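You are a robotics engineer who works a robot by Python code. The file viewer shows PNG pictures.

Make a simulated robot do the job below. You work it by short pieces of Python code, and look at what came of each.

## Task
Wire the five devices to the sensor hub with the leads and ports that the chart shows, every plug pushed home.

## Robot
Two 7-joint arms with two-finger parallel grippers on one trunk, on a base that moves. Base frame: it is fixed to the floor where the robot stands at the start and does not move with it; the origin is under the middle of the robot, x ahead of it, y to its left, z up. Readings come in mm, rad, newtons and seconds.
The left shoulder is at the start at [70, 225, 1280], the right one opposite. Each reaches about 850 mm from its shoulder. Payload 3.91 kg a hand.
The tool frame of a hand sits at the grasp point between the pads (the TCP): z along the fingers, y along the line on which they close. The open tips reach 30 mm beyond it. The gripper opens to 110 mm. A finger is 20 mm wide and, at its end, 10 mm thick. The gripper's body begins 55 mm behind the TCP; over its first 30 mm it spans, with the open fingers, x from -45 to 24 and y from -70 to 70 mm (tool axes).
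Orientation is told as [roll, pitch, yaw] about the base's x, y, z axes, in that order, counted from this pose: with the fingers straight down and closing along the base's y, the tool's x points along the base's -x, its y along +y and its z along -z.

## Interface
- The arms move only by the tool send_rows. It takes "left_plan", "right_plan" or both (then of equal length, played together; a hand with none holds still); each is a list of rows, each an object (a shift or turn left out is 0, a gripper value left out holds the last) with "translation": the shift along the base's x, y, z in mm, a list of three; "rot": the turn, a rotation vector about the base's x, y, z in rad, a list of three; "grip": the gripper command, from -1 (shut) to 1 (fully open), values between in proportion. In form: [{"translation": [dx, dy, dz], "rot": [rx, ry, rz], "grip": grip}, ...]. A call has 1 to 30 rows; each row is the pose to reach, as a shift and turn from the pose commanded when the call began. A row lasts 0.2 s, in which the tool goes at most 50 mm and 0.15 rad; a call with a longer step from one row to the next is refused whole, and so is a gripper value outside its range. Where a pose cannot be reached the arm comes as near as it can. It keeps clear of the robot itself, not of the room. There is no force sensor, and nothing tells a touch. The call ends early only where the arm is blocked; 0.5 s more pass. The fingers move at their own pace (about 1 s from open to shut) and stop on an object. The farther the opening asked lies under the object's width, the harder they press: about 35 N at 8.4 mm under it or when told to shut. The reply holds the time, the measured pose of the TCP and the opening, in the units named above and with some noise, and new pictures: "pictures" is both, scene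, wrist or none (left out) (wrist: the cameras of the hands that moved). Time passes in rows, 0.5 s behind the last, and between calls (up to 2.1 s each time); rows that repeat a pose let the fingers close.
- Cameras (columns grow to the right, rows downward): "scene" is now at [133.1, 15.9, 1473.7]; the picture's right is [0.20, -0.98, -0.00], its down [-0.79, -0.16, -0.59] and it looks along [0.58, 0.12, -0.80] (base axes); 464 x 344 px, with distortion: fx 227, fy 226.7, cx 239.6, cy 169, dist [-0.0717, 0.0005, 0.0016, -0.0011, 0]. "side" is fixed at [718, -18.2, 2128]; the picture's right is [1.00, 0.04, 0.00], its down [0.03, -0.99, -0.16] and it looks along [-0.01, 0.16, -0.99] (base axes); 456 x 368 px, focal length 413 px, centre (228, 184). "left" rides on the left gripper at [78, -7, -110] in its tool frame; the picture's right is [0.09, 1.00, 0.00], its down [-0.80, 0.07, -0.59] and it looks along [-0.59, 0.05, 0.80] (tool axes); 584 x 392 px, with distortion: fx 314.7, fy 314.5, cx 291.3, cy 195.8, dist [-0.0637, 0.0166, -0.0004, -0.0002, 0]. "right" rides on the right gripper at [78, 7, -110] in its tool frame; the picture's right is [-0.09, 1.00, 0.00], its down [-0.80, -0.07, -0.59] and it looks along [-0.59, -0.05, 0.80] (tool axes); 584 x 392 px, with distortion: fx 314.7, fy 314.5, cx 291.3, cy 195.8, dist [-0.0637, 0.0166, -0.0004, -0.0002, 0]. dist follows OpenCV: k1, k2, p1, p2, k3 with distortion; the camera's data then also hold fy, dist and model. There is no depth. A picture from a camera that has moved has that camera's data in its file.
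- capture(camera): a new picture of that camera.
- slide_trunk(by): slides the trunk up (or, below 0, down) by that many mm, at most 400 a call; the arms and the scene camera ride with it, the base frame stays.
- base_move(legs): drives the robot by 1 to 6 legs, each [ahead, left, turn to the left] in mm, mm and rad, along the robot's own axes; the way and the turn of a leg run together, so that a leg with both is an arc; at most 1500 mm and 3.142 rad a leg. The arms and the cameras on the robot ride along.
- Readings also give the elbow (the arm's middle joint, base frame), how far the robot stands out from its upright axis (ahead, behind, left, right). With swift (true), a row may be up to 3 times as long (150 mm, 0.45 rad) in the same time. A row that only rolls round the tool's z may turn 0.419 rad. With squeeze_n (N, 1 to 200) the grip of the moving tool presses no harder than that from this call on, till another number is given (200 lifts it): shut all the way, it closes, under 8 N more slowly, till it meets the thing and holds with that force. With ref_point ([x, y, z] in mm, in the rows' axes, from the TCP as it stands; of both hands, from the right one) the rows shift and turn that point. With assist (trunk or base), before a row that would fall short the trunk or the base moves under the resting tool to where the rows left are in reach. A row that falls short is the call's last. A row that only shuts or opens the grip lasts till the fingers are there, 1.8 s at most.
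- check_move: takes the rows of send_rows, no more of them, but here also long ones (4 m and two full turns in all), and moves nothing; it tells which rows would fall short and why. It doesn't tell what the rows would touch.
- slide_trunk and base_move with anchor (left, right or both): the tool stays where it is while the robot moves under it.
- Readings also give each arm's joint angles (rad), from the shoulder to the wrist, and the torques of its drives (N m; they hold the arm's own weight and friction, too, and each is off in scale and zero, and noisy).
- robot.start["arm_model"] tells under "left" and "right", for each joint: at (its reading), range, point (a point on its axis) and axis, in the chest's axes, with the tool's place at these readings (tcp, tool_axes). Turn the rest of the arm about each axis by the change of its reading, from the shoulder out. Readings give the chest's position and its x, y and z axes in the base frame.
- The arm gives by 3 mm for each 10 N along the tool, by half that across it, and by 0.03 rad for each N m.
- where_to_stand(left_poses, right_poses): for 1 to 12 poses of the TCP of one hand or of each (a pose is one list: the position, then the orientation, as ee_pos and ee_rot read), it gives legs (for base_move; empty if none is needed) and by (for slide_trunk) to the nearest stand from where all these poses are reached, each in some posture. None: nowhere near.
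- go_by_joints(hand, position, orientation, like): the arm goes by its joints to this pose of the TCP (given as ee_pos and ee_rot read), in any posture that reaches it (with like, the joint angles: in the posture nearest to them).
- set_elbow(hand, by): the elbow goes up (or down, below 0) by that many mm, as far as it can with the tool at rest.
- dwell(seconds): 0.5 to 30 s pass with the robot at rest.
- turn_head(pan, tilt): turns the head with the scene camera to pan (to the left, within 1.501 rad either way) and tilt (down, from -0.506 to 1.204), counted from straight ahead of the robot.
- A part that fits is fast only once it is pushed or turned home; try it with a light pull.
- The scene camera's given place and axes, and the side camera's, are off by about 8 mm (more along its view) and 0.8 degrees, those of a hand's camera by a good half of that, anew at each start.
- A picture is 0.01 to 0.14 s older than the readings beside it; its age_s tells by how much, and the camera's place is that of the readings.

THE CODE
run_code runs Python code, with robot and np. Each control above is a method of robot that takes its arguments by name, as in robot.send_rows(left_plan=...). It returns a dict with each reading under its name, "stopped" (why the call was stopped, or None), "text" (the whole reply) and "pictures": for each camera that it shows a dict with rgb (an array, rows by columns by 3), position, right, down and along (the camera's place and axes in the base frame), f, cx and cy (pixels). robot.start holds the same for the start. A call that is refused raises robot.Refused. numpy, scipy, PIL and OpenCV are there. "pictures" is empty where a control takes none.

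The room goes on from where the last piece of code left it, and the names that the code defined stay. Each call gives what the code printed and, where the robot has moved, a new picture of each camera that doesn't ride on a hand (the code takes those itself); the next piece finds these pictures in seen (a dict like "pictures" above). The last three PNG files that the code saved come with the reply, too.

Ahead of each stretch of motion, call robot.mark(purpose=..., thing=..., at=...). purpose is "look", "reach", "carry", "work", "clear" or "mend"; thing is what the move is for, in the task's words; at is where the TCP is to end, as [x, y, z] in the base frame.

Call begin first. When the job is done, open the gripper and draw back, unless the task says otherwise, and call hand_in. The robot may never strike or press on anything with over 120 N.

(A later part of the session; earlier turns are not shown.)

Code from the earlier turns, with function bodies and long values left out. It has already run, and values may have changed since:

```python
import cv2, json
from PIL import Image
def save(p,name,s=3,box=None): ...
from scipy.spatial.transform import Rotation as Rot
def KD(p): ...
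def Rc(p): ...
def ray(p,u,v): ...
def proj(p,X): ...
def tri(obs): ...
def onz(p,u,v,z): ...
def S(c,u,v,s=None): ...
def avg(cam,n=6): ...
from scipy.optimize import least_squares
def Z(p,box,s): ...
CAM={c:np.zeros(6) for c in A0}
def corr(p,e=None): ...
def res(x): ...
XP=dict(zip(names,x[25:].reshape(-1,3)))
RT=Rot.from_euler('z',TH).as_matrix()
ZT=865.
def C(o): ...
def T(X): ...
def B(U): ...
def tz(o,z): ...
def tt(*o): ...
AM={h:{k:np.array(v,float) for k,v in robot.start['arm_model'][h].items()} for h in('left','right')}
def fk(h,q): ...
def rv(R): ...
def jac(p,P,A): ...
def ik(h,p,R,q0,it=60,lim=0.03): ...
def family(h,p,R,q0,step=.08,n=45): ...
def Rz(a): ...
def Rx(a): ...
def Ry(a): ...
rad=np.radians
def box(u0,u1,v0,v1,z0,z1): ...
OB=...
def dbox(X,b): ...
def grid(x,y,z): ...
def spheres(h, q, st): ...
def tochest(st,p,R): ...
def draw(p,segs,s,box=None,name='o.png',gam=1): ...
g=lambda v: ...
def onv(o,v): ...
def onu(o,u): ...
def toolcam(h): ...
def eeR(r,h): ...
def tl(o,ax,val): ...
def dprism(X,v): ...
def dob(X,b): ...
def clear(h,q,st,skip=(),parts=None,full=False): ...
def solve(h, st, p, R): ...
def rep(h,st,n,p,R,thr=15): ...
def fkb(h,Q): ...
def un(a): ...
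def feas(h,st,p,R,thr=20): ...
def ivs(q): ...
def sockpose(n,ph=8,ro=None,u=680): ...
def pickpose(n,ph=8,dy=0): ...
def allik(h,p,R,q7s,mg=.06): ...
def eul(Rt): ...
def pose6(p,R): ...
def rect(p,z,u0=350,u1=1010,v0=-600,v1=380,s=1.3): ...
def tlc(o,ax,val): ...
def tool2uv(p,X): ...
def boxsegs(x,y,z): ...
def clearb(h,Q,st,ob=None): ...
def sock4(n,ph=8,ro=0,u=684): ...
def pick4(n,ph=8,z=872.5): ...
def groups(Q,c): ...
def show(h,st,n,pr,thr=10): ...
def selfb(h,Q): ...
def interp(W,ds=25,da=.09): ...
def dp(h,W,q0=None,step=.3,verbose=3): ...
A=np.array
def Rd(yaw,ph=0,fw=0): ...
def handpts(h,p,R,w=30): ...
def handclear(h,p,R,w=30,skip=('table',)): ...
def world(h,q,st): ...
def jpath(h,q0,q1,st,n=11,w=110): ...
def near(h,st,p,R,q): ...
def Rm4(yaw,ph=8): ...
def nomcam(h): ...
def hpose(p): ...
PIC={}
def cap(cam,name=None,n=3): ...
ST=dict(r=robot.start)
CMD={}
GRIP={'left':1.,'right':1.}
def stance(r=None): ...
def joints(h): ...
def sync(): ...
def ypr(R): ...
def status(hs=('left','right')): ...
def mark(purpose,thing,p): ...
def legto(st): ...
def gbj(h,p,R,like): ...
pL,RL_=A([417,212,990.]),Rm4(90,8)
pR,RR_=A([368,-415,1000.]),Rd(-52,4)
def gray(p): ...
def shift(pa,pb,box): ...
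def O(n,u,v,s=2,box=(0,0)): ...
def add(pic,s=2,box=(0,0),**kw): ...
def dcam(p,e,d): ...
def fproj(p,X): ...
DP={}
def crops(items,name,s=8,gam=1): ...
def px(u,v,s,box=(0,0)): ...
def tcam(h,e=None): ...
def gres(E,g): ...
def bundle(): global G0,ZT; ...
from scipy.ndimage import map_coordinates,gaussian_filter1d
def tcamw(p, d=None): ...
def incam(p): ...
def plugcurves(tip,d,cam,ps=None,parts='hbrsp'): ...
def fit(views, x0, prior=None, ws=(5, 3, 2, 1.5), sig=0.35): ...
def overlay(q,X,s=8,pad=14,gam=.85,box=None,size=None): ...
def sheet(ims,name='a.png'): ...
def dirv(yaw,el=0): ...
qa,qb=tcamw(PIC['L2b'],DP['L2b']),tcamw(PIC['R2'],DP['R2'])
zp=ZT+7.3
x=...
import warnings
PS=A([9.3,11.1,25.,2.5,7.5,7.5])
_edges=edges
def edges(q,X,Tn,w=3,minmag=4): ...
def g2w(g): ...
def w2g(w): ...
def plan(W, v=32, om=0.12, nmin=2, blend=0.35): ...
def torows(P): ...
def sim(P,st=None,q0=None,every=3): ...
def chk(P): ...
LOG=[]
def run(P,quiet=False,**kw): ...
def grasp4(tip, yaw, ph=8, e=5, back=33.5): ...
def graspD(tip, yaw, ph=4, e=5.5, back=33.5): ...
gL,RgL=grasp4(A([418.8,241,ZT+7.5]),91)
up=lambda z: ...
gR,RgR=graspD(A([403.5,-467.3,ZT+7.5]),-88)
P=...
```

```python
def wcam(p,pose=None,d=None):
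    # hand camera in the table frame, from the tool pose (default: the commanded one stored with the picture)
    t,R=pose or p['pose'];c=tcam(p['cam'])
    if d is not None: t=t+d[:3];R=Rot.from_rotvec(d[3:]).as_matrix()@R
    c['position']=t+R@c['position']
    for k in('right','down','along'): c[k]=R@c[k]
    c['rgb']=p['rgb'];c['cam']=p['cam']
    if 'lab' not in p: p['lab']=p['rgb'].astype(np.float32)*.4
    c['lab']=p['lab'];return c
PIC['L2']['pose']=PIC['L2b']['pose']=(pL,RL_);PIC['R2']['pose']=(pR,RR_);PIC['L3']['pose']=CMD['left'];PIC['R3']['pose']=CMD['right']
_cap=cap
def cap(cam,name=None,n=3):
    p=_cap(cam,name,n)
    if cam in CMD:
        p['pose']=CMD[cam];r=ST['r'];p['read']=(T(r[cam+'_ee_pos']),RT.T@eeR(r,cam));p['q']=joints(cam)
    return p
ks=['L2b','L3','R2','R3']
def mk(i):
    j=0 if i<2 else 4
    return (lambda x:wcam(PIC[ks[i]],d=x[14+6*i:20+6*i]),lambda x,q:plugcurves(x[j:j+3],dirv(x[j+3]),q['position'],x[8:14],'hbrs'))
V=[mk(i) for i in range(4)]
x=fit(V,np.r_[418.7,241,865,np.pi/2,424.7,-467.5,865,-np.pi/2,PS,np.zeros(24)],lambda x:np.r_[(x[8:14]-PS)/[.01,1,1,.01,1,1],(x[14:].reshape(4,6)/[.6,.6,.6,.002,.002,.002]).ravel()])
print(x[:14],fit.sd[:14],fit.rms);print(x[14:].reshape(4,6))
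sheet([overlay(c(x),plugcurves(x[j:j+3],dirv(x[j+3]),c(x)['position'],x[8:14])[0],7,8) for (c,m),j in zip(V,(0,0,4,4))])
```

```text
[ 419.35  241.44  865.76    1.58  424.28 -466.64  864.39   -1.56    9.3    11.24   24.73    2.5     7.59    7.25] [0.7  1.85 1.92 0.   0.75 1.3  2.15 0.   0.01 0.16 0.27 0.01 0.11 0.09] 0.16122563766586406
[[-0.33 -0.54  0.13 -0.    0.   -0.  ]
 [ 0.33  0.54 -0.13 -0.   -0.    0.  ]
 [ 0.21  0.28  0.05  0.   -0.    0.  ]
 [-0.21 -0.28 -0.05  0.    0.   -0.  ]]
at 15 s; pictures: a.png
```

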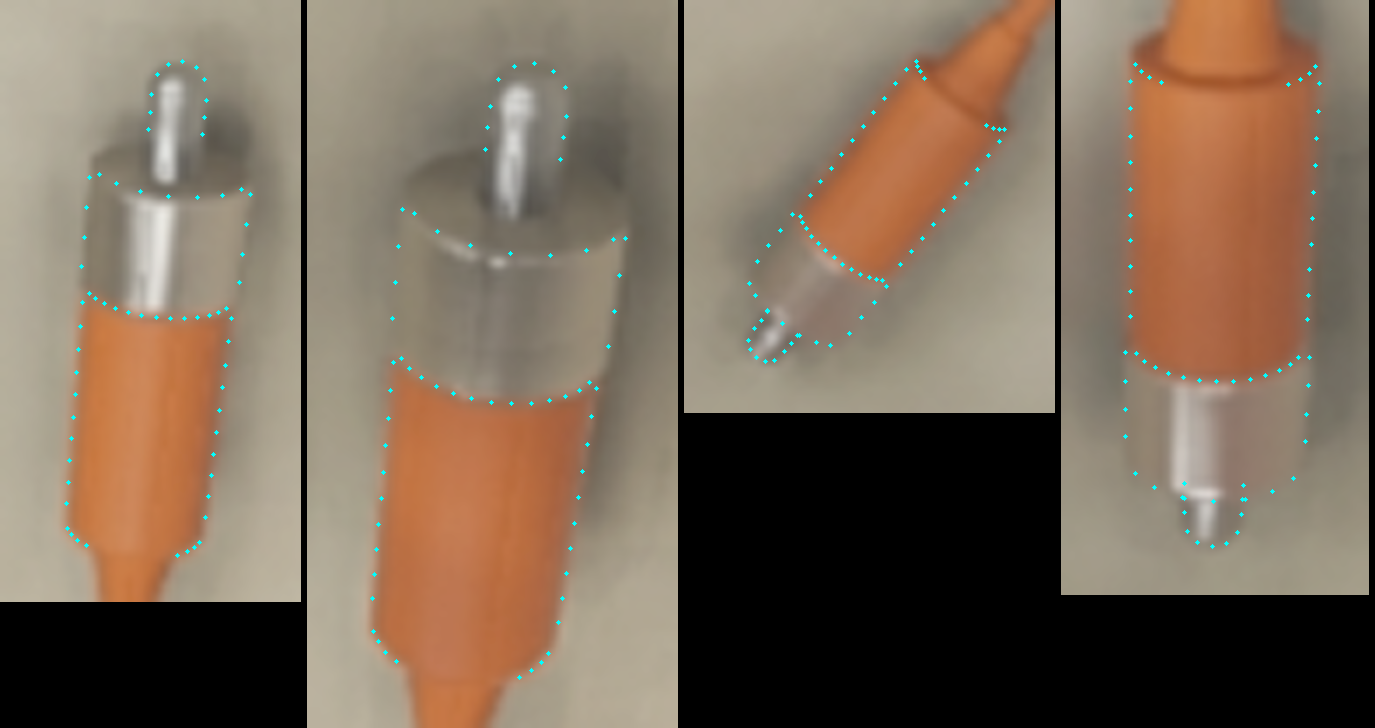

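```python
ZP=864.8;ZT=ZP-7.5;PS=A([9.3,11.2,24.8,2.5,7.55,7.3])
gL,RgL=grasp4(A([419.3,240.8,ZP]),90.6);gR,RgR=graspD(A([404.5,-467.0,ZP]),-86.5)
def shut(P,w0,n=4):
    for h in P:
        p,R,w=P[h][-1]
        for t in np.linspace(0,1,n+1)[1:]: P[h].append((p,R,w*(1-t)))
        P[h]+=[(p,R,0)]
    return P
P=plan({'left':[(gL,RgL,None)],'right':[(gR,RgR,None)]},v=10)
P=shut(P,None,4)
mark('reach','orange lead, both plugs',gR)
run(P)
for h,n in(('left','L4'),('right','R4')): p=cap(h,n);print(hpose(p)[0])
sheet([cv2.resize(PIC[n]['rgb'][90:260,220:360],None,fx=5,fy=5,interpolation=cv2.INTER_CUBIC) for n in('L4','R4')])
```

```text
t 18.8 stop None stance [  28.27   41.36   -0.35 1438.6 ]
  left [419.68 210.44 891.9 ] cmd [419.61 210.78 889.56] w 13.2 q [ 1.15  0.72 -2.02  1.61 -0.74 -0.24  0.82] arm clr 179 elb [ 317.  449. 1334.]
  right [ 403.32 -434.29  890.8 ] cmd [ 402.56 -435.27  889.24] w 13.4 q [ 0.33  1.11 -0.83  1.24 -1.02 -0.19  2.93] arm clr 80 elb [ 156. -448. 1308.]
[419.74 211.22 893.27]
[ 402.89 -434.53  891.44]
at 19 s; pictures: scene, side, a.png
```

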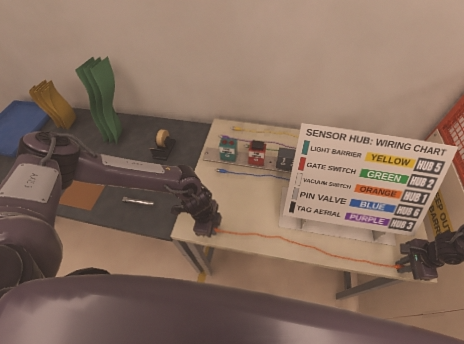

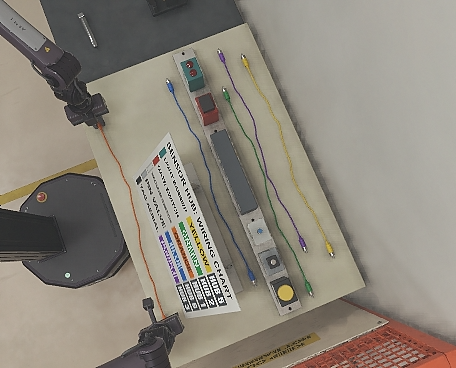

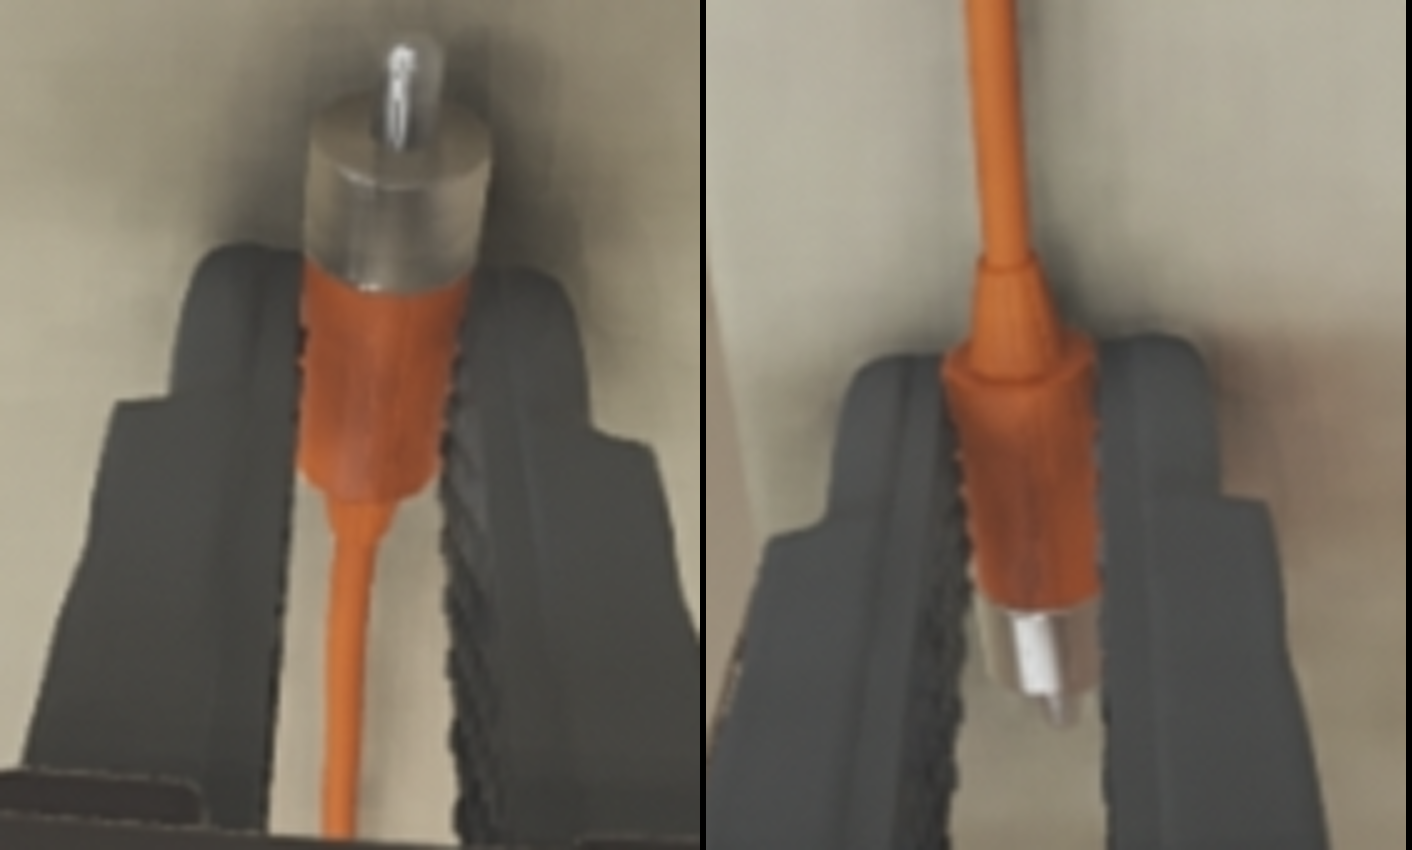

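```python
def inhand(p,mode,x0=None,zprior=(24,1.5),show=None,parts='hbrs'):
    # x: handle centre in the tool frame, yaw and tilt of the axis; the tip is 33 mm ahead
    q=incam(p);sg=1 if mode==4 else -1
    def pose(x):
        d=A([sg*np.cos(x[3])*np.cos(x[4]),np.sin(x[3])*np.cos(x[4]),np.sin(x[4])]);return x[:3]+33*d,d
    x0=A([0,0,zprior[0],0,-rad(8) if mode==4 else -rad(4)]) if x0 is None else x0
    x=fit([(lambda x:q,lambda x,q:plugcurves(*pose(x),q['position'],None,parts))],x0,lambda x:[(x[2]-zprior[0])/zprior[1],x[1]/.7,x[3]/.03],ws=(8,5,3,2,1.5))
    inhand.im=overlay(q,plugcurves(*pose(x),q['position'])[0],7,12)
    print(p['cam'],'centre',x[:3],'yaw,tilt',np.degrees(x[3:]),'tip',pose(x)[0],'sd',fit.sd[:3],np.degrees(fit.sd[3:]),'rms %.2f'%fit.rms)
    return x,*pose(x)
ims=[]
for n,m in(('L4',4),('R4',0)):
    for zp in((24,5),(24,.05)):
        inhand(PIC[n],m,zprior=zp);ims.append(inhand.im)
sheet(ims)
for a,b in(('L3','L4'),('R3','R4')):
    print(a,PIC[b]['pose'][0]-PIC[a]['pose'][0],hpose(PIC[b])[0]-hpose(PIC[a])[0],PIC[b]['read'][0])
add('R3',footFR=(835,316),chBR=(1036,613),ffoot=(126,206))
print([tz((PIC['R3'],*px(835,316,2)),z) for z in(859,861,863)])
```

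```text
left centre [ 1.9  -0.17 25.05] yaw,tilt [ 0.01 -8.57] tip [34.53 -0.16 20.13] sd [0.49 0.08 0.72] [0.23 0.59] rms 0.28
left centre [ 2.54 -0.26 24.  ] yaw,tilt [ 0.11 -9.02] tip [35.14 -0.2  18.83] sd [0.15 0.06 0.05] [0.24 0.5 ] rms 0.24
right centre [-7.85 -1.61 33.38] yaw,tilt [-0.2  -8.82] tip [-40.46  -1.73  28.32] sd [1.2  0.18 1.51] [0.38 1.76] rms 0.42
right centre [-0.44 -1.22 24.  ] yaw,tilt [-2.35 -1.3 ] tip [-33.4   -2.58  23.26] sd [0.12 0.06 0.05] [0.26 0.6 ] rms 0.44
L3 [  0.29  -0.2  -22.97] [  1.18  -0.66 -20.64] [419.68 210.44 891.9 ]
R3 [  0.17   0.26 -22.97] [ -0.62   1.06 -21.6 ] [ 403.32 -434.29  890.8 ]
[array([ 479.13, -436.51,  859.  ]), array([ 478.29, -435.53,  861.  ]), array([ 477.45, -434.54,  863.  ])]
at 19 s; pictures: a.png
```

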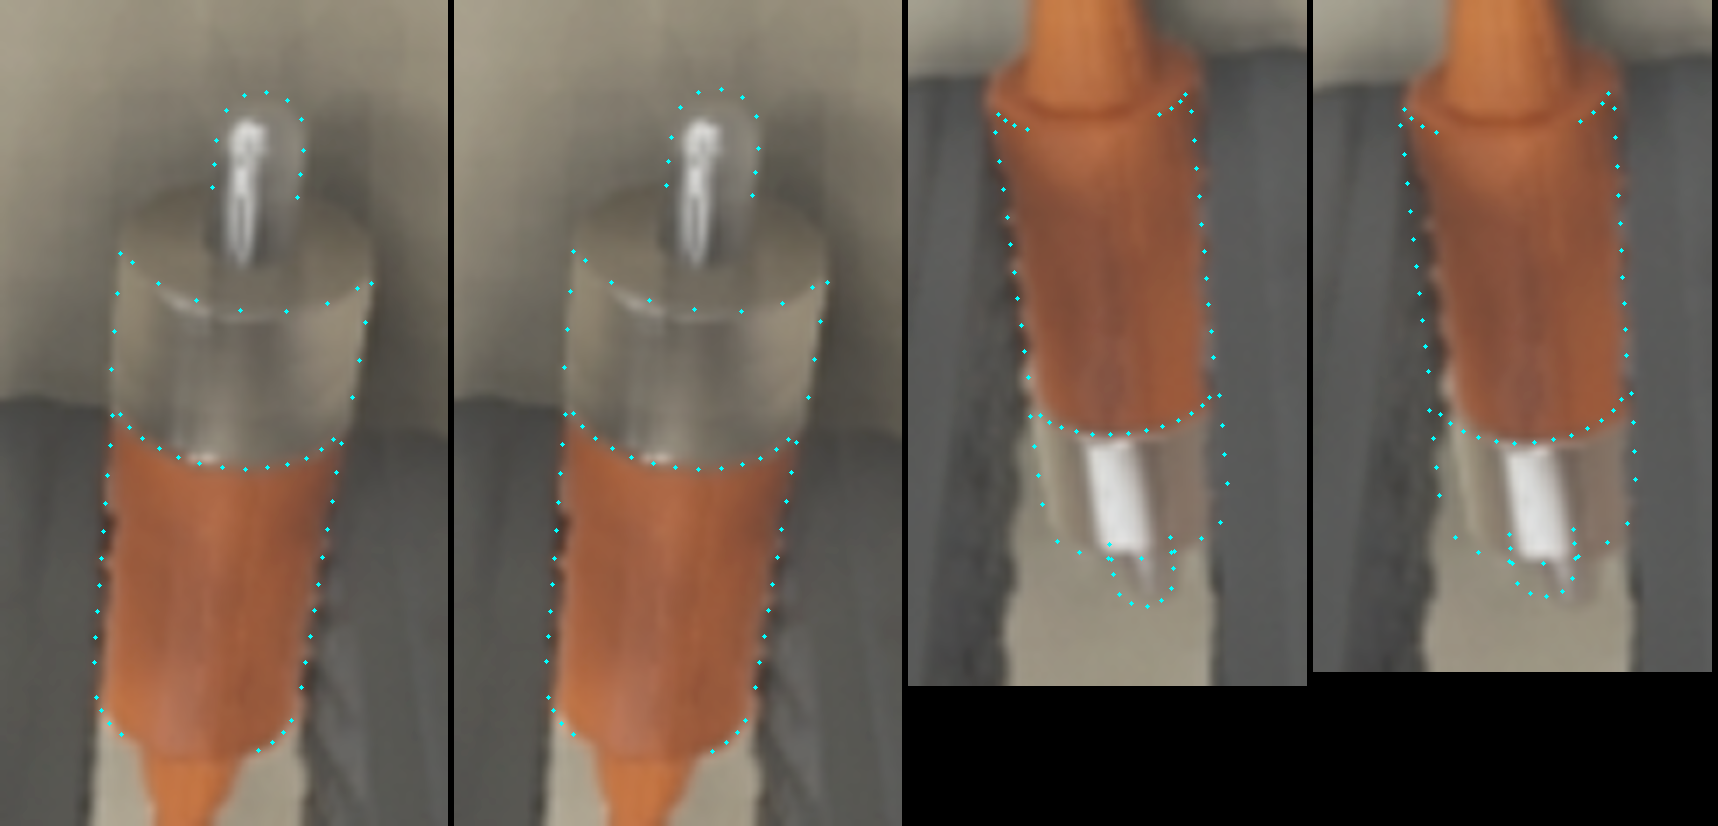

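```python
ZT=860.;ZP=867.5
W={'right':[(A([402,-430,925.]),Rd(-76,4),None),(A([396,-370,985.]),Rd(-32,4),None),(A([405,-150,1010.]),Rd(8,4),None),(A([430,112,1030.]),Rd(30,4),None)],
   'left':[(A([420,203,925.]),Rm4(90),None),(A([425,225,985.]),Rm4(88),None),(A([430,420,1010.]),Rm4(85),None),(A([425,625,1030.]),Rm4(80),None)]}
P=plan(W,v=34,om=.12)
qe=sim(P);chk(P)
print([round(np.linalg.norm(a[0]-b[0])) for a,b in zip(P['left'],P['right'])])
sN=(335,-22,0,1439)
def ride(q,s0,s1,n=9):
    for t in np.linspace(0,1,n):
        st=A(s0)+t*(A(s1)-A(s0));o=[]
        for h in q:
            p,R,_=world(h,q[h],st);o+=[h[0],p.round(),'arm %.0f'%clearb(h,q[h][None],st)[0],handclear(h,p,R,15)]
        print(*o)
ride(qe,stance(),sN)
```

```text
r 0 [ 402. -435.  894.] [ 0.35  1.11 -0.83  1.22 -1.03 -0.19  2.9 ]  arm 78 self 252 (12, 'chart')
   r 3 [ 401. -417.  937.] [ 0.39  1.2  -0.85  1.4  -1.12 -0.2   2.72]  arm 95 self 265 (20, 'chart')
   r 6 [ 398. -389.  966.] [ 0.44  1.24 -0.88  1.55 -1.2  -0.23  2.5 ]  arm 91 self 269 (39, 'chart')
   r 9 [ 398. -327.  989.] [ 0.52  1.19 -0.91  1.71 -1.32 -0.33  2.35]  arm 97 self 257 (57, 'chart')
   r 12 [ 402. -225. 1001.] [ 0.75  1.   -1.14  1.81 -1.43 -0.41  2.36]  arm 115 self 213 (62, 'chart')
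   r 15 [ 408. -122. 1012.] [ 1.06  0.74 -1.5   1.81 -1.44 -0.37  2.44]  arm 108 self 185 (56, 'chart')
   r 18 [ 418.  -19. 1020.] [ 1.2   0.4  -1.63  1.66 -1.44 -0.3   2.48]  arm 106 self 170 (48, 'chart')
   r 21 [ 427.   85. 1028.] [ 1.26  0.05 -1.68  1.37 -1.43 -0.23  2.41]  arm 137 self 139 (82, 'chart')
   r 23 [ 430.  112. 1030.] [ 1.27 -0.05 -1.69  1.27 -1.43 -0.21  2.37]  arm 154 self 132 (105, 'chart')
right 24 rows; min arm 78 (12, 'chart') margin 0.03
   l 0 [420. 210. 894.] [ 1.16  0.71 -2.01  1.59 -0.75 -0.23  0.82]  arm 180 self 193 (192, 'chart')
   l 3 [421. 208. 937.] [ 1.24  0.76 -1.98  1.71 -0.85 -0.23  0.87]  arm 223 self 195 (192, 'chart')
   l 6 [423. 218. 966.] [ 1.3   0.82 -1.97  1.79 -0.91 -0.21  0.87]  arm 252 self 199 (205, 'chart')
   l 9 [426. 264. 989.] [ 1.37  0.96 -1.98  1.83 -0.94 -0.15  0.77]  arm 275 self 213 (249, 'LB')
   l 12 [ 428.  354. 1001.] [ 1.43  1.17 -2.01  1.79 -0.96 -0.05  0.52]  arm 289 self 250 (264, 'LB')
   l 15 [ 429.  441. 1012.] [ 1.48  1.3  -2.03  1.66 -1.    0.06  0.26]  arm 317 self 274 (262, 'tape')
   l 18 [ 427.  523. 1020.] [ 1.52  1.36 -2.05  1.47 -1.04  0.18  0.01]  arm 358 self 279 (262, 'tape')
   l 21 [ 426.  603. 1028.] [ 1.53  1.33 -2.08  1.2  -1.08  0.32 -0.25]  arm 409 self 277 (268, 'tape')
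   l 23 [ 425.  625. 1030.] [ 1.52  1.31 -2.1   1.1  -1.09  0.37 -0.32]  arm 424 self 275 (273, 'tape')
left 24 rows; min arm 180 (188, 'chart') margin 0.37
every row is in reach
[645, 639, 632, 626, 619, 614, 608, 602, 596, 591, 587, 583, 579, 575, 569, 563, 556, 549, 542, 534, 526, 519, 515, 513]
r [ 430.  112. 1030.] arm 154 (105, 'chart') l [ 425.  625. 1030.] arm 424 (273, 'tape')
r [ 468.  104. 1030.] arm 125 (81, 'chart') l [ 463.  617. 1030.] arm 419 (236, 'tape')
r [ 507.   97. 1030.] arm 96 (57, 'chart') l [ 501.  610. 1030.] arm 415 (200, 'tape')
r [ 545.   89. 1030.] arm 67 (45, 'chart') l [ 539.  602. 1030.] arm 402 (164, 'tape')
r [ 583.   82. 1030.] arm 46 (40, 'chart') l [ 577.  595. 1030.] arm 365 (131, 'tape')
r [ 621.   74. 1030.] arm 38 (46, 'chart') l [ 614.  587. 1030.] arm 327 (101, 'tape')
r [ 660.   66. 1030.] arm 45 (30, 'chart') l [ 652.  579. 1030.] arm 289 (78, 'tape')
r [ 698.   59. 1030.] arm 48 (28, 'chart') l [ 690.  572. 1030.] arm 251 (69, 'tape')
r [ 736.   51. 1030.] arm 62 (23, 'GS') l [ 728.  564. 1030.] arm 213 (69, 'tape')
at 19 s; pictures: scene, side
```

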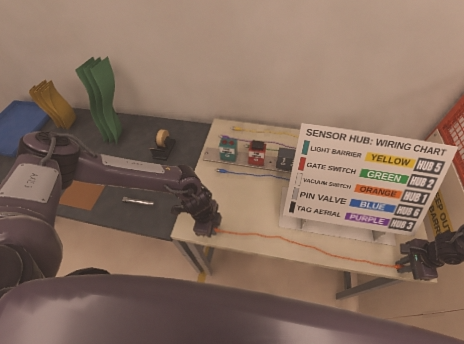

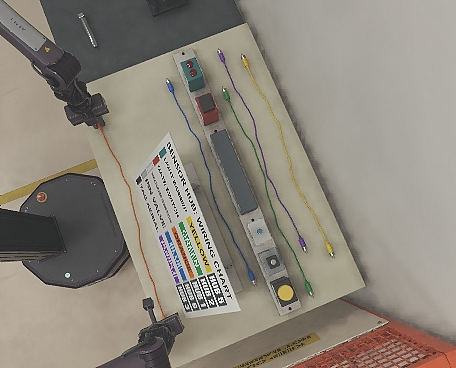

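```python
W={'right':[(A([402,-430,925.]),Rd(-76,4),None),(A([394,-370,975.]),Rd(-32,4),None),(A([390,-150,995.]),Rd(8,4),None),(A([392,118,1025.]),Rd(30,4),None)],
   'left':[(A([420,203,925.]),Rm4(90),None),(A([418,225,975.]),Rm4(88),None),(A([405,430,1000.]),Rm4(85),None),(A([385,680,1030.]),Rm4(80),None)]}
P=plan(W,v=34,om=.12);qe=sim(P,every=0);print(qe);chk(P)
mark('carry','orange lead',W['right'][-1][0])
run(P)
for h,n in(('left','L5'),('right','R5')): p=cap(h,n);print(hpose(p)[0])
ride({h:joints(h) for h in CMD},stance(),sN)
save(PIC['R5'],'a.png',2);save(PIC['L5'],'b.png',2)
```

```text
right 25 rows; min arm 78 (12, 'chart') margin 0.03
left 25 rows; min arm 180 (188, 'chart') margin 0.37
{'right': array([ 1.24, -0.05, -1.71,  1.39, -1.44, -0.24,  2.48]), 'left': array([ 1.49,  1.35, -2.12,  0.96, -1.1 ,  0.45, -0.48])}
every row is in reach
t 24.9 stop None stance [  28.27   41.36   -0.35 1438.6 ]
  right [ 392.44  117.34 1024.9 ] cmd [ 392.  118. 1025.] w 13.4 q [ 1.38 -0.07 -1.87  1.46 -1.3  -0.1   2.57] arm clr 194 elb [ 391. -147. 1378.]
  left [ 385.6   679.44 1031.2 ] cmd [ 385.  680. 1030.] w 13.2 q [ 1.49  1.39 -2.08  1.01 -1.11  0.4  -0.48] arm clr 462 elb [ 176.  554. 1426.]
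[ 383.82  681.06 1031.23]
[ 393.11  118.81 1024.89]
l [ 379.  679. 1033.] arm 462 (324, 'folders') r [ 388.  116. 1026.] arm 194 (129, 'chart')
l [ 417.  671. 1033.] arm 457 (288, 'folders') r [ 426.  109. 1026.] arm 162 (103, 'chart')
l [ 455.  664. 1033.] arm 451 (252, 'tape') r [ 465.  101. 1026.] arm 128 (79, 'chart')
l [ 493.  656. 1033.] arm 442 (215, 'tape') r [ 503.   93. 1026.] arm 97 (55, 'chart')
l [ 531.  648. 1033.] arm 404 (180, 'tape') r [ 541.   86. 1026.] arm 70 (41, 'chart')
l [ 568.  641. 1033.] arm 366 (146, 'tape') r [ 580.   78. 1027.] arm 51 (36, 'chart')
l [ 606.  633. 1033.] arm 328 (114, 'tape') r [ 618.   70. 1027.] arm 47 (44, 'chart')
l [ 644.  625. 1033.] arm 290 (89, 'tape') r [ 656.   63. 1027.] arm 50 (26, 'chart')
l [ 682.  618. 1033.] arm 252 (64, 'folders') r [ 694.   55. 1027.] arm 65 (24, 'chart')
at 25 s; pictures: scene, side, a.png, b.png
```

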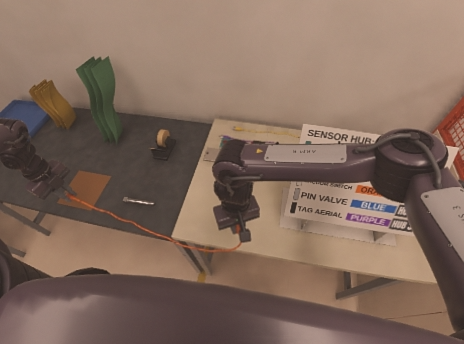

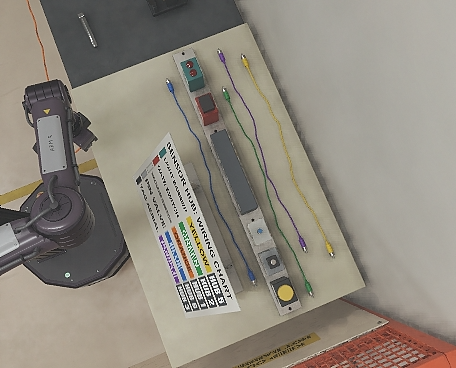

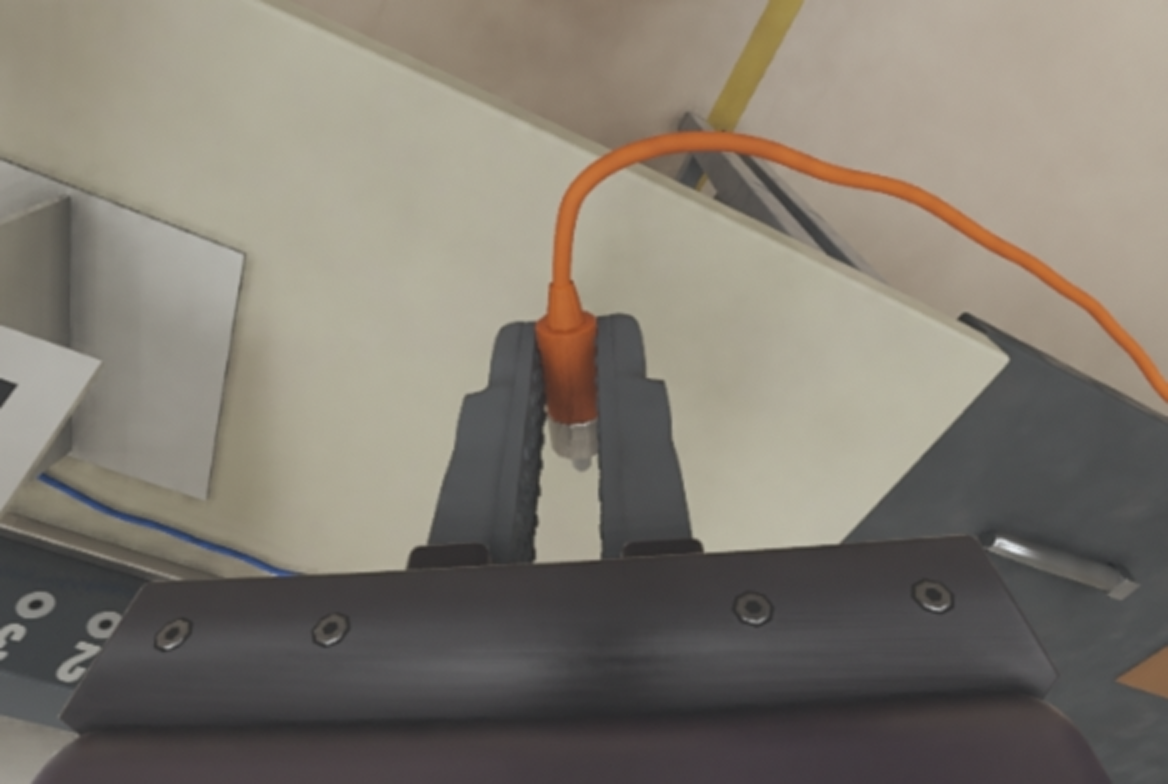

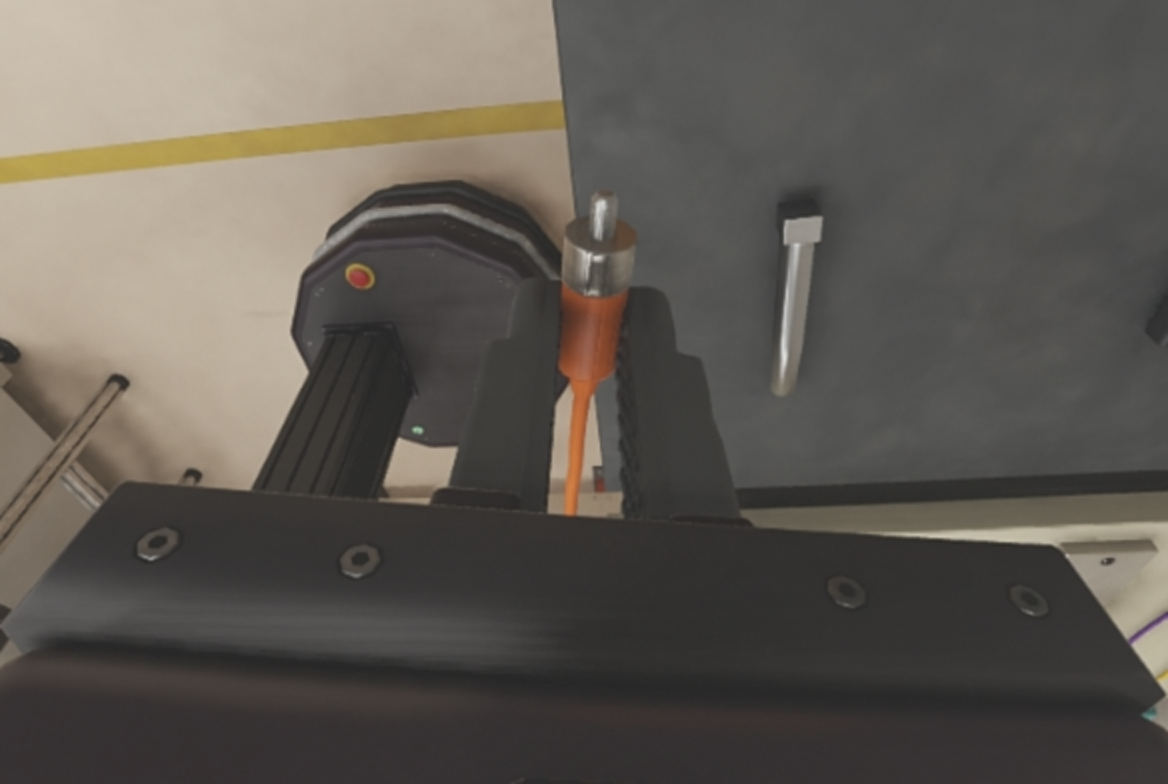

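```python
def rz(q,uv,z,ax=2):
    o,d=ray(q,*uv);return o+d*(z-o[ax])/d[ax]
q=wcam(PIC['R5'])
print('chart BL',rz(q,px(101,360,2),965),'foot FL',rz(q,px(245,254,2),862),'foot BL',rz(q,px(207,499,2),862),'gusset F',rz(q,px(68,197,2),862),'gusset B',rz(q,px(70,452,2),862),'table FL',rz(q,px(1010,358,2),860))
print('H3',rz(q,px(36,604,2),724,0),'H2',rz(q,px(106,624,2),724,0),'leg',rz(q,px(688,116,2),0))
add('R5',chBL=(101,360),footFL=(245,254),footBL=(207,499),tableFL=(1010,358),H3=(36,604));add('L5',screw1=(1107,561))
print(legto(sN))
```

```text
chart BL [472.79 -14.59 965.  ] foot FL [475.13 -14.45 862.  ] foot BL [642.35 -13.2  862.  ] gusset F [481.26 -94.19 862.  ] gusset B [640.87 -92.48 862.  ] table FL [367.67 349.54 860.  ]
H3 [724.   -83.52 906.92] H2 [724.   -43.46 906.9 ] leg [403.94 311.4    0.  ]
[306.9178977888463, -62.42313205637369, 0.00607961557807013]
at 25 s; pictures: none, as the robot has not moved
```

```python
def basego(st,purpose,thing,h='right',**kw):
    s0=stance();leg=legto(st);d=A([st[0]-s0[0],st[1]-s0[1],0])
    mark(purpose,thing,CMD[h][0]+(0 if kw.get('anchor') in(h,'both') else d))
    ST['r']=r=robot.base_move(legs=[leg],**kw);s1=stance()
    for k in CMD:
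        if kw.get('anchor') in(k,'both'): continue
        Rr=Rz(s1[2]-s0[2]);p,R=CMD[k];CMD[k]=(Rr@(p-[s0[0],s0[1],0])+[s1[0],s1[1],0],Rr@R)
    print(r['text'] if r['stopped'] else '',leg);status()
sN=(335,-18,0,1439)
basego(sN,'carry','orange lead')
for h,n in(('left','L6'),('right','R6')): p=cap(h,n);print(hpose(p)[0])
save(PIC['R6'],'a.png',2);save(PIC['L6'],'b.png',2)
```

```text
[306.9057385576902, -58.423144376956465, 0.00607961557807013]
t 28.0 stop None stance [ 337.42  -15.8    -0.06 1441.  ]
  left [ 681.09  623.36 1030.5 ] cmd [ 690.95  624.62 1030.  ] w 13.2 q [ 1.49  1.39 -2.08  1.02 -1.11  0.4  -0.48] arm clr 250 elb [ 470.  499. 1424.]
  right [ 691.11   62.25 1026.3 ] cmd [ 700.76   62.66 1025.  ] w 13.4 q [ 1.38 -0.07 -1.87  1.46 -1.3  -0.11  2.58] arm clr 70 elb [ 697. -205. 1377.]
[ 681.57  624.13 1031.67]
[ 693.86   61.49 1025.25]
at 29 s; pictures: scene, side, a.png, b.png
```

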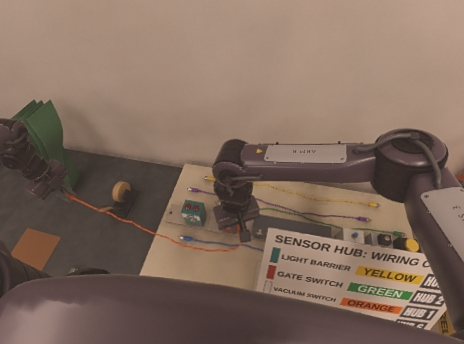

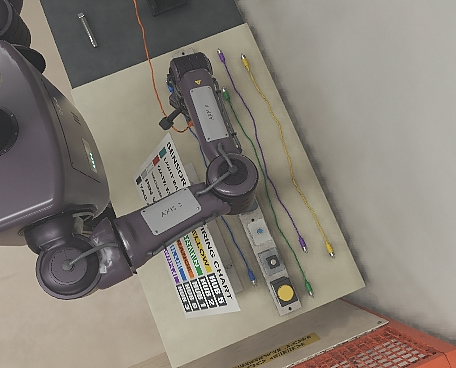

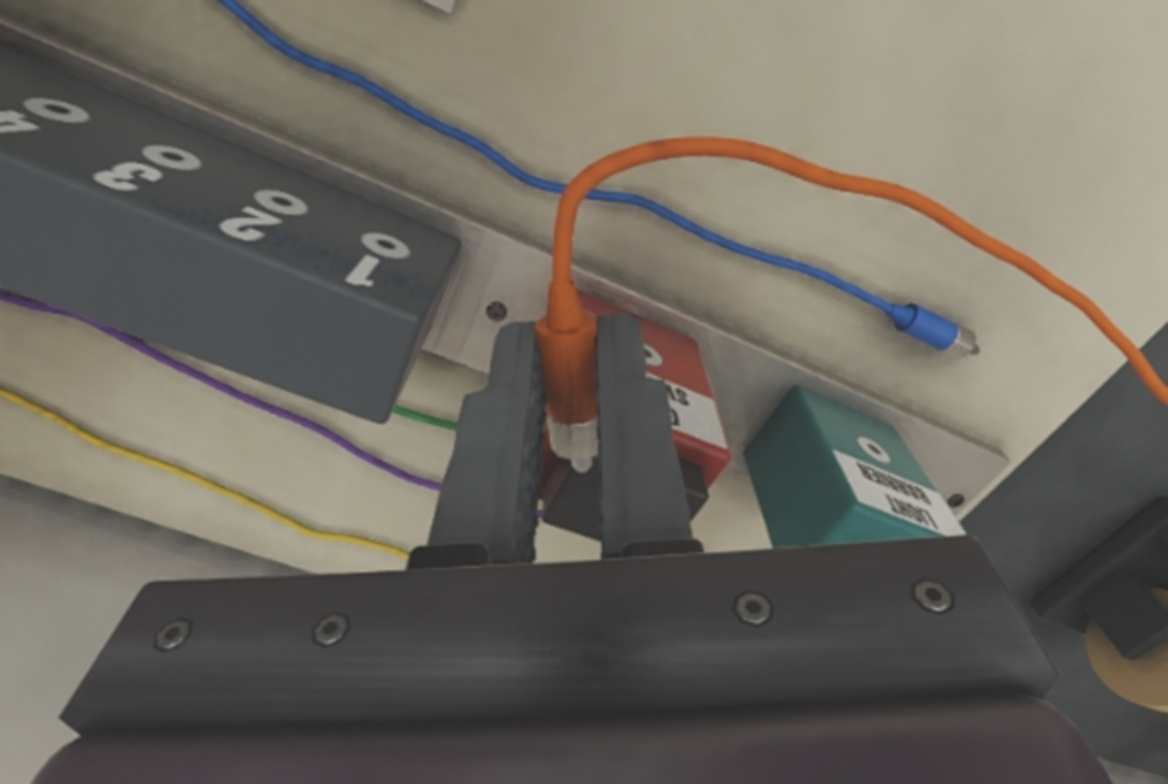

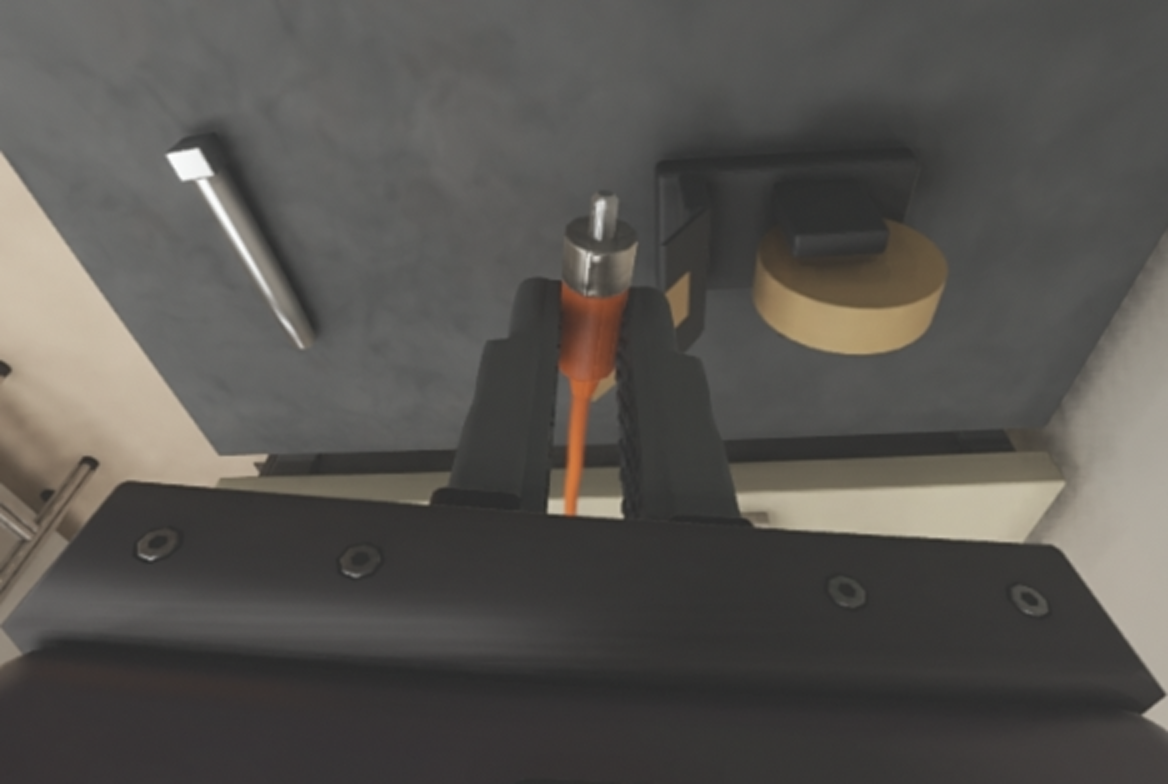

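```python
print(ST['r']['text']);print(T(ST['r']['chest position']))
for nm,pose in(('cmd',CMD['right']),('cam',hpose(PIC['R6']))):
    q=wcam(PIC['R6'],pose)
    print(nm,'screw2',rz(q,px(497,311,2),871),'screw1',rz(q,px(956,500,2),871),'blue tip',rz(q,px(980,352,2),867.5),'foot',rz(q,px(452,14,2),862))
print(T(XP['screw2']),T(XP['screw1']),T(XP['blueL']),T(XP['footBL']))
p=cap('right');print(hpose(p)[0],shift(p,PIC['R6'],(10,30,220,200)))
```

```text
clock: 28.0
left_ee_pos: [366.8, 847.3, 1030.5]
left_ee_rot: [-0.001, -0.137, -1.312]
left_gripper_width: 13.2
left_joint angles: [1.491, 1.391, -2.08, 1.016, -1.11, 0.403, -0.478]
left_joint torques: [7.43, 0.45, 3.41, -2.82, 0.03, 0.15, 0.12]
left_elbow: [224.8, 647.6, 1424.3]
right_ee_pos: [605.3, 339.3, 1026.3]
right_ee_rot: [-0.003, 0.066, 0.951]
right_gripper_width: 13.4
right_joint angles: [1.381, -0.068, -1.871, 1.459, -1.3, -0.106, 2.578]
right_joint torques: [14.72, -1.52, 7.5, 1.06, -0.02, 0.17, -0.08]
right_elbow: [719.6, 97.4, 1377.2]
trunk travel left (down, up): [-935.0, 5.0]
robot x, y, heading: [314.4, 123.5, 0.42]
stands out: [427.0, 265.0, 760.0, 279.0]
chest position: [313.0, 124.1, 1441.0]
chest axes: [[0.9128, 0.4084, -0.0019], [-0.4084, 0.9128, -0.0033], [0.0003, 0.0038, 1.0]]
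head pan, tilt: [0.199, 0.93]
[ 336.38  -14.68 1441.  ]
cmd screw2 [757.81  47.13 871.  ] screw1 [756.52 325.69 871.  ] blue tip [678.04 270.47 867.5 ] foot [653.   -12.75 862.  ]
cam screw2 [752.02  45.98 871.  ] screw1 [750.3  324.99 871.  ] blue tip [671.71 269.22 867.5 ] foot [647.07 -14.07 862.  ]
[751.21  45.66 872.37] [750.56 325.48 872.22] [672.74 269.18 865.71] [646.15 -16.06 860.44]
[ 693.86   61.49 1025.25] [-0.  0.]
at 29 s; pictures: none, as the robot has not moved
```

```python
def stance(r=None):
    r=r or ST['r'];c=T(r['chest position']);ax=T(r['chest axes'][0]);hd=np.arctan2(ax[1],ax[0]);return (c[0]-4.6*np.cos(hd),c[1]-4.6*np.sin(hd),hd,c[2])
def resync(pl=None):
    for h in('left','right'):
        p=cap(h,n=1) if pl is None else pl[h];a=hpose(p);b=p['read']
        t=(a[0]+a[1]@CB[h]+b[0])/2;R=Rot.from_rotvec(rv(b[1]@a[1].T)/2).as_matrix()@a[1];CMD[h]=(t,R);p['pose']=CMD[h]
# bias of the camera-derived pose, in the tool frame
for h,ks_ in(('left',['L3','L4','L5','L6']),('right',['R3','R4','R5','R6'])):
    D=[hpose(PIC[k])[1].T@((PIC[k]['read'][0] if 'read' in PIC[k] else PIC[k]['pose'][0])-hpose(PIC[k])[0]) for k in ks_];print(h,A(D))
CB={'left':A([-.3,0,1.1]),'right':A([.5,0,.1])}
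resync({'left':PIC['L6'],'right':PIC['R6']});print(CMD['left'][0],CMD['right'][0],stance())
OB['gusL']=-94.;OB['gusR']=-357.;OB['chart']=(A([551.5,-225.5,1093.5]),OB['chart'][1],OB['chart'][2])
SV={'LB':225,'GS':105,'H1':-4,'H2':-44,'H3':-84,'H5':-164,'H6':-204,'VS':-296,'PV':-387,'TA':-478}
W={'right':[(A([728,-30,1025.]),Rd(22,4),None),(A([725,-150,1020.]),Rd(6,4),None),(A([684,-280,1005.]),Rd(0,4),None),(A([678,-296,975.]),Rd(0,4),None)],
   'left':[(A([665,520,1030.]),Rm4(80),None),(A([645,395,1030.]),Rm4(78),None),(A([625,260,1020.]),Rm4(72),None),(A([620,235,1010.]),Rm4(70),None)]}
P=plan(W,v=28,om=.1);qe=sim(P,every=2);chk(P)
print([round(np.linalg.norm(a[0]-b[0])) for a,b in zip(P['left'],P['right'])])
```

```text
left [[-0.71  0.75  1.49]
 [-0.58 -0.07  1.46]
 [-1.27  2.03  0.2 ]
 [-0.67 -0.34  1.27]]
right [[ 0.09 -1.12  0.84]
 [ 0.18  0.44  0.66]
 [ 1.31 -0.94  0.08]
 [ 2.05  2.04 -0.92]]
[ 681.29  623.52 1030.56] [ 692.27   61.74 1025.74] (np.float64(331.7842604688382), np.float64(-14.67612045920931), np.float64(-0.00037783188469733164), np.float64(1441.0))
   r 0 [ 694.   57. 1026.] [ 1.38 -0.05 -1.88  1.45 -1.3  -0.1   2.57]  arm 66 self 139 (25, 'chart')
   r 2 [ 709.   19. 1025.] [ 1.39  0.07 -1.88  1.53 -1.28 -0.11  2.57]  arm 56 self 150 (19, 'chart')
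   r 4 [ 724.  -30. 1025.] [ 1.4   0.22 -1.88  1.6  -1.27 -0.12  2.57]  arm 64 self 164 (27, 'chart')
   r 6 [ 727.  -81. 1023.] [ 1.4   0.39 -1.89  1.7  -1.25 -0.14  2.61]  arm 67 self 181 (27, 'gusL')
   r 8 [ 724. -133. 1020.] [ 1.4   0.56 -1.9   1.78 -1.22 -0.16  2.63]  arm 66 self 187 (28, 'chart')
   r 10 [ 714. -186. 1016.] [ 1.4   0.73 -1.93  1.86 -1.19 -0.19  2.6 ]  arm 56 self 192 (22, 'chart')
   r 12 [ 697. -238. 1010.] [ 1.4   0.9  -1.97  1.92 -1.14 -0.21  2.52]  arm 41 self 190 (11, 'chart')
   r 14 [ 682. -286.  994.] [ 1.38  1.05 -2.01  1.93 -1.08 -0.24  2.4 ]  arm 32 self 196 (6, 'chart')
   r 16 [ 678. -296.  975.] [ 1.35  1.06 -2.03  1.89 -1.02 -0.25  2.35]  arm 21 self 203 (13, 'chart')
right 17 rows; min arm 21 (6, 'chart') margin 0.17
   l 0 [ 680.  618. 1031.] [ 1.48  1.38 -2.08  1.02 -1.1   0.41 -0.46]  arm 253 self 281 (64, 'folders')
   l 2 [ 674.  575. 1030.] [ 1.51  1.48 -2.05  1.26 -1.1   0.28 -0.35]  arm 267 self 287 (71, 'tape')
   l 4 [ 665.  521. 1030.] [ 1.52  1.56 -2.03  1.51 -1.09  0.17 -0.22]  arm 281 self 290 (73, 'tape')
   l 6 [ 656.  466. 1030.] [ 1.52  1.59 -2.03  1.71 -1.08  0.07 -0.09]  arm 289 self 290 (92, 'tape')
   l 8 [ 648.  412. 1030.] [ 1.51  1.59 -2.04  1.88 -1.06 -0.01  0.04]  arm 293 self 273 (133, 'tape')
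   l 10 [ 640.  358. 1027.] [ 1.5   1.54 -2.06  2.01 -1.03 -0.09  0.16]  arm 295 self 229 (109, 'LB')
   l 12 [ 632.  304. 1023.] [ 1.47  1.44 -2.08  2.11 -1.   -0.17  0.29]  arm 294 self 189 (83, 'LB')
   l 14 [ 623.  251. 1016.] [ 1.43  1.3  -2.09  2.17 -0.97 -0.25  0.42]  arm 249 self 150 (79, 'LB')
   l 16 [ 620.  235. 1010.] [ 1.41  1.24 -2.1   2.17 -0.95 -0.28  0.45]  arm 233 self 140 (81, 'LB')
left 17 rows; min arm 233 (64, 'folders') margin 0.34
every row is in reach
[561, 560, 557, 555, 554, 553, 552, 552, 551, 550, 549, 547, 546, 544, 540, 537, 535]
at 29 s; pictures: scene, side
```

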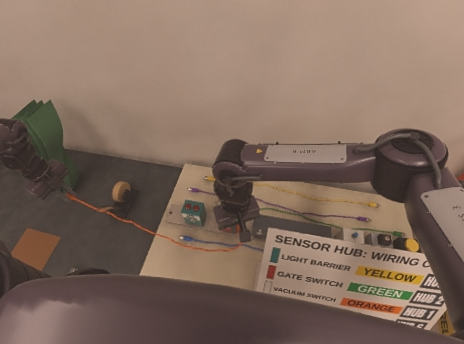

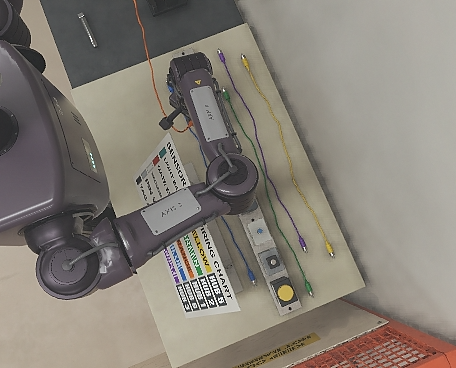

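```python
def armov(p,h,s=5,box=None):
    q=tcamw(p);st=stance();_,_,P_=world(h,joints(h),st);A_=fk(h,joints(h))[3]@Rz(st[2]).T
    X=[]
    for c,r in[(P_[3],78),(P_[4]+22*A_[4],46),(P_[4]-22*A_[4],46),(P_[5],42),((P_[4]+P_[5])/2,42),((2*P_[4]+P_[3])/3,47.6),((P_[4]+2*P_[3])/3,51)]:
        vv=un(c-q['position']);e1=un(np.cross(vv,[0,1,.1]));e2=np.cross(vv,e1);X+=[c+r*(np.cos(a)*e1+np.sin(a)*e2) for a in np.linspace(0,6.28,36)]
    q['rgb']=p['rgb'];return overlay(q,A(X),s,10,.65)
sheet([armov(cap('scene','S6'),'right',4),armov(cap('side','T6'),'right',5)])
for ph in(4,7):
  for u in(684,690):
    R=Rd(0,ph);p=A([u,-296,908])-R[:,2]*24;show('right',stance(),'VS %d %d'%(ph,u),(p,R),thr=0);print(handclear('right',p,R,15))
W={'right':[(A([730,-25,1022.]),Rd(22,9),None),(A([724,-150,1018.]),Rd(6,10),None),(A([690,-275,1000.]),Rd(0,10),None),(A([685,-296,968.]),Rd(0,8),None)],
   'left':W['left']}
P=plan(W,v=28,om=.1);qe=sim({'right':P['right']},every=2)
```

```text
right VS 4 684 q7 2.3..2.5 [ 1.48  0.87 -2.37  1.77 -0.77 -0.16  2.41] c 17 mg 0.20
(9, 'PV')
   right VS 4 690 q7 2.3..2.5 [ 1.48  0.86 -2.37  1.75 -0.77 -0.14  2.41] c 20 mg 0.20
(4, 'PV')
   right VS 7 684 q7 2.2..2.5 [ 1.47  0.84 -2.34  1.73 -0.82 -0.1   2.41] c 23 mg 0.22
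(5, 'PV')
   right VS 7 690 q7 2.2..2.5 [ 1.44  0.85 -2.29  1.7  -0.84 -0.1   2.39] c 25 mg 0.27
(2, 'PV')
   r 0 [ 694.   57. 1026.] [ 1.38 -0.06 -1.88  1.45 -1.3  -0.1   2.56]  arm 67 self 139 (26, 'chart')
   r 2 [ 710.   21. 1024.] [ 1.38  0.04 -1.87  1.47 -1.3  -0.06  2.55]  arm 66 self 147 (25, 'chart')
   r 4 [ 726.  -27. 1022.] [ 1.39  0.17 -1.88  1.5  -1.31 -0.03  2.53]  arm 80 self 159 (36, 'chart')
   r 6 [ 727.  -80. 1020.] [ 1.39  0.34 -1.88  1.6  -1.3  -0.04  2.57]  arm 86 self 175 (38, 'hub')
   r 8 [ 724. -134. 1018.] [ 1.39  0.52 -1.89  1.69 -1.28 -0.05  2.59]  arm 85 self 194 (36, 'hub')
   r 10 [ 714. -186. 1013.] [ 1.39  0.68 -1.91  1.76 -1.25 -0.08  2.56]  arm 77 self 200 (31, 'hub')
   r 12 [ 700. -237. 1005.] [ 1.38  0.84 -1.94  1.82 -1.21 -0.1   2.5 ]  arm 65 self 208 (18, 'VS')
   r 14 [ 688. -284.  986.] [ 1.36  0.97 -1.98  1.82 -1.13 -0.14  2.39]  arm 44 self 216 (24, 'chart')
   r 16 [ 685. -296.  968.] [ 1.32  0.99 -2.01  1.79 -1.07 -0.17  2.34]  arm 29 self 218 (27, 'VS')
right 17 rows; min arm 29 (18, 'VS') margin 0.16
at 29 s; pictures: a.png
```

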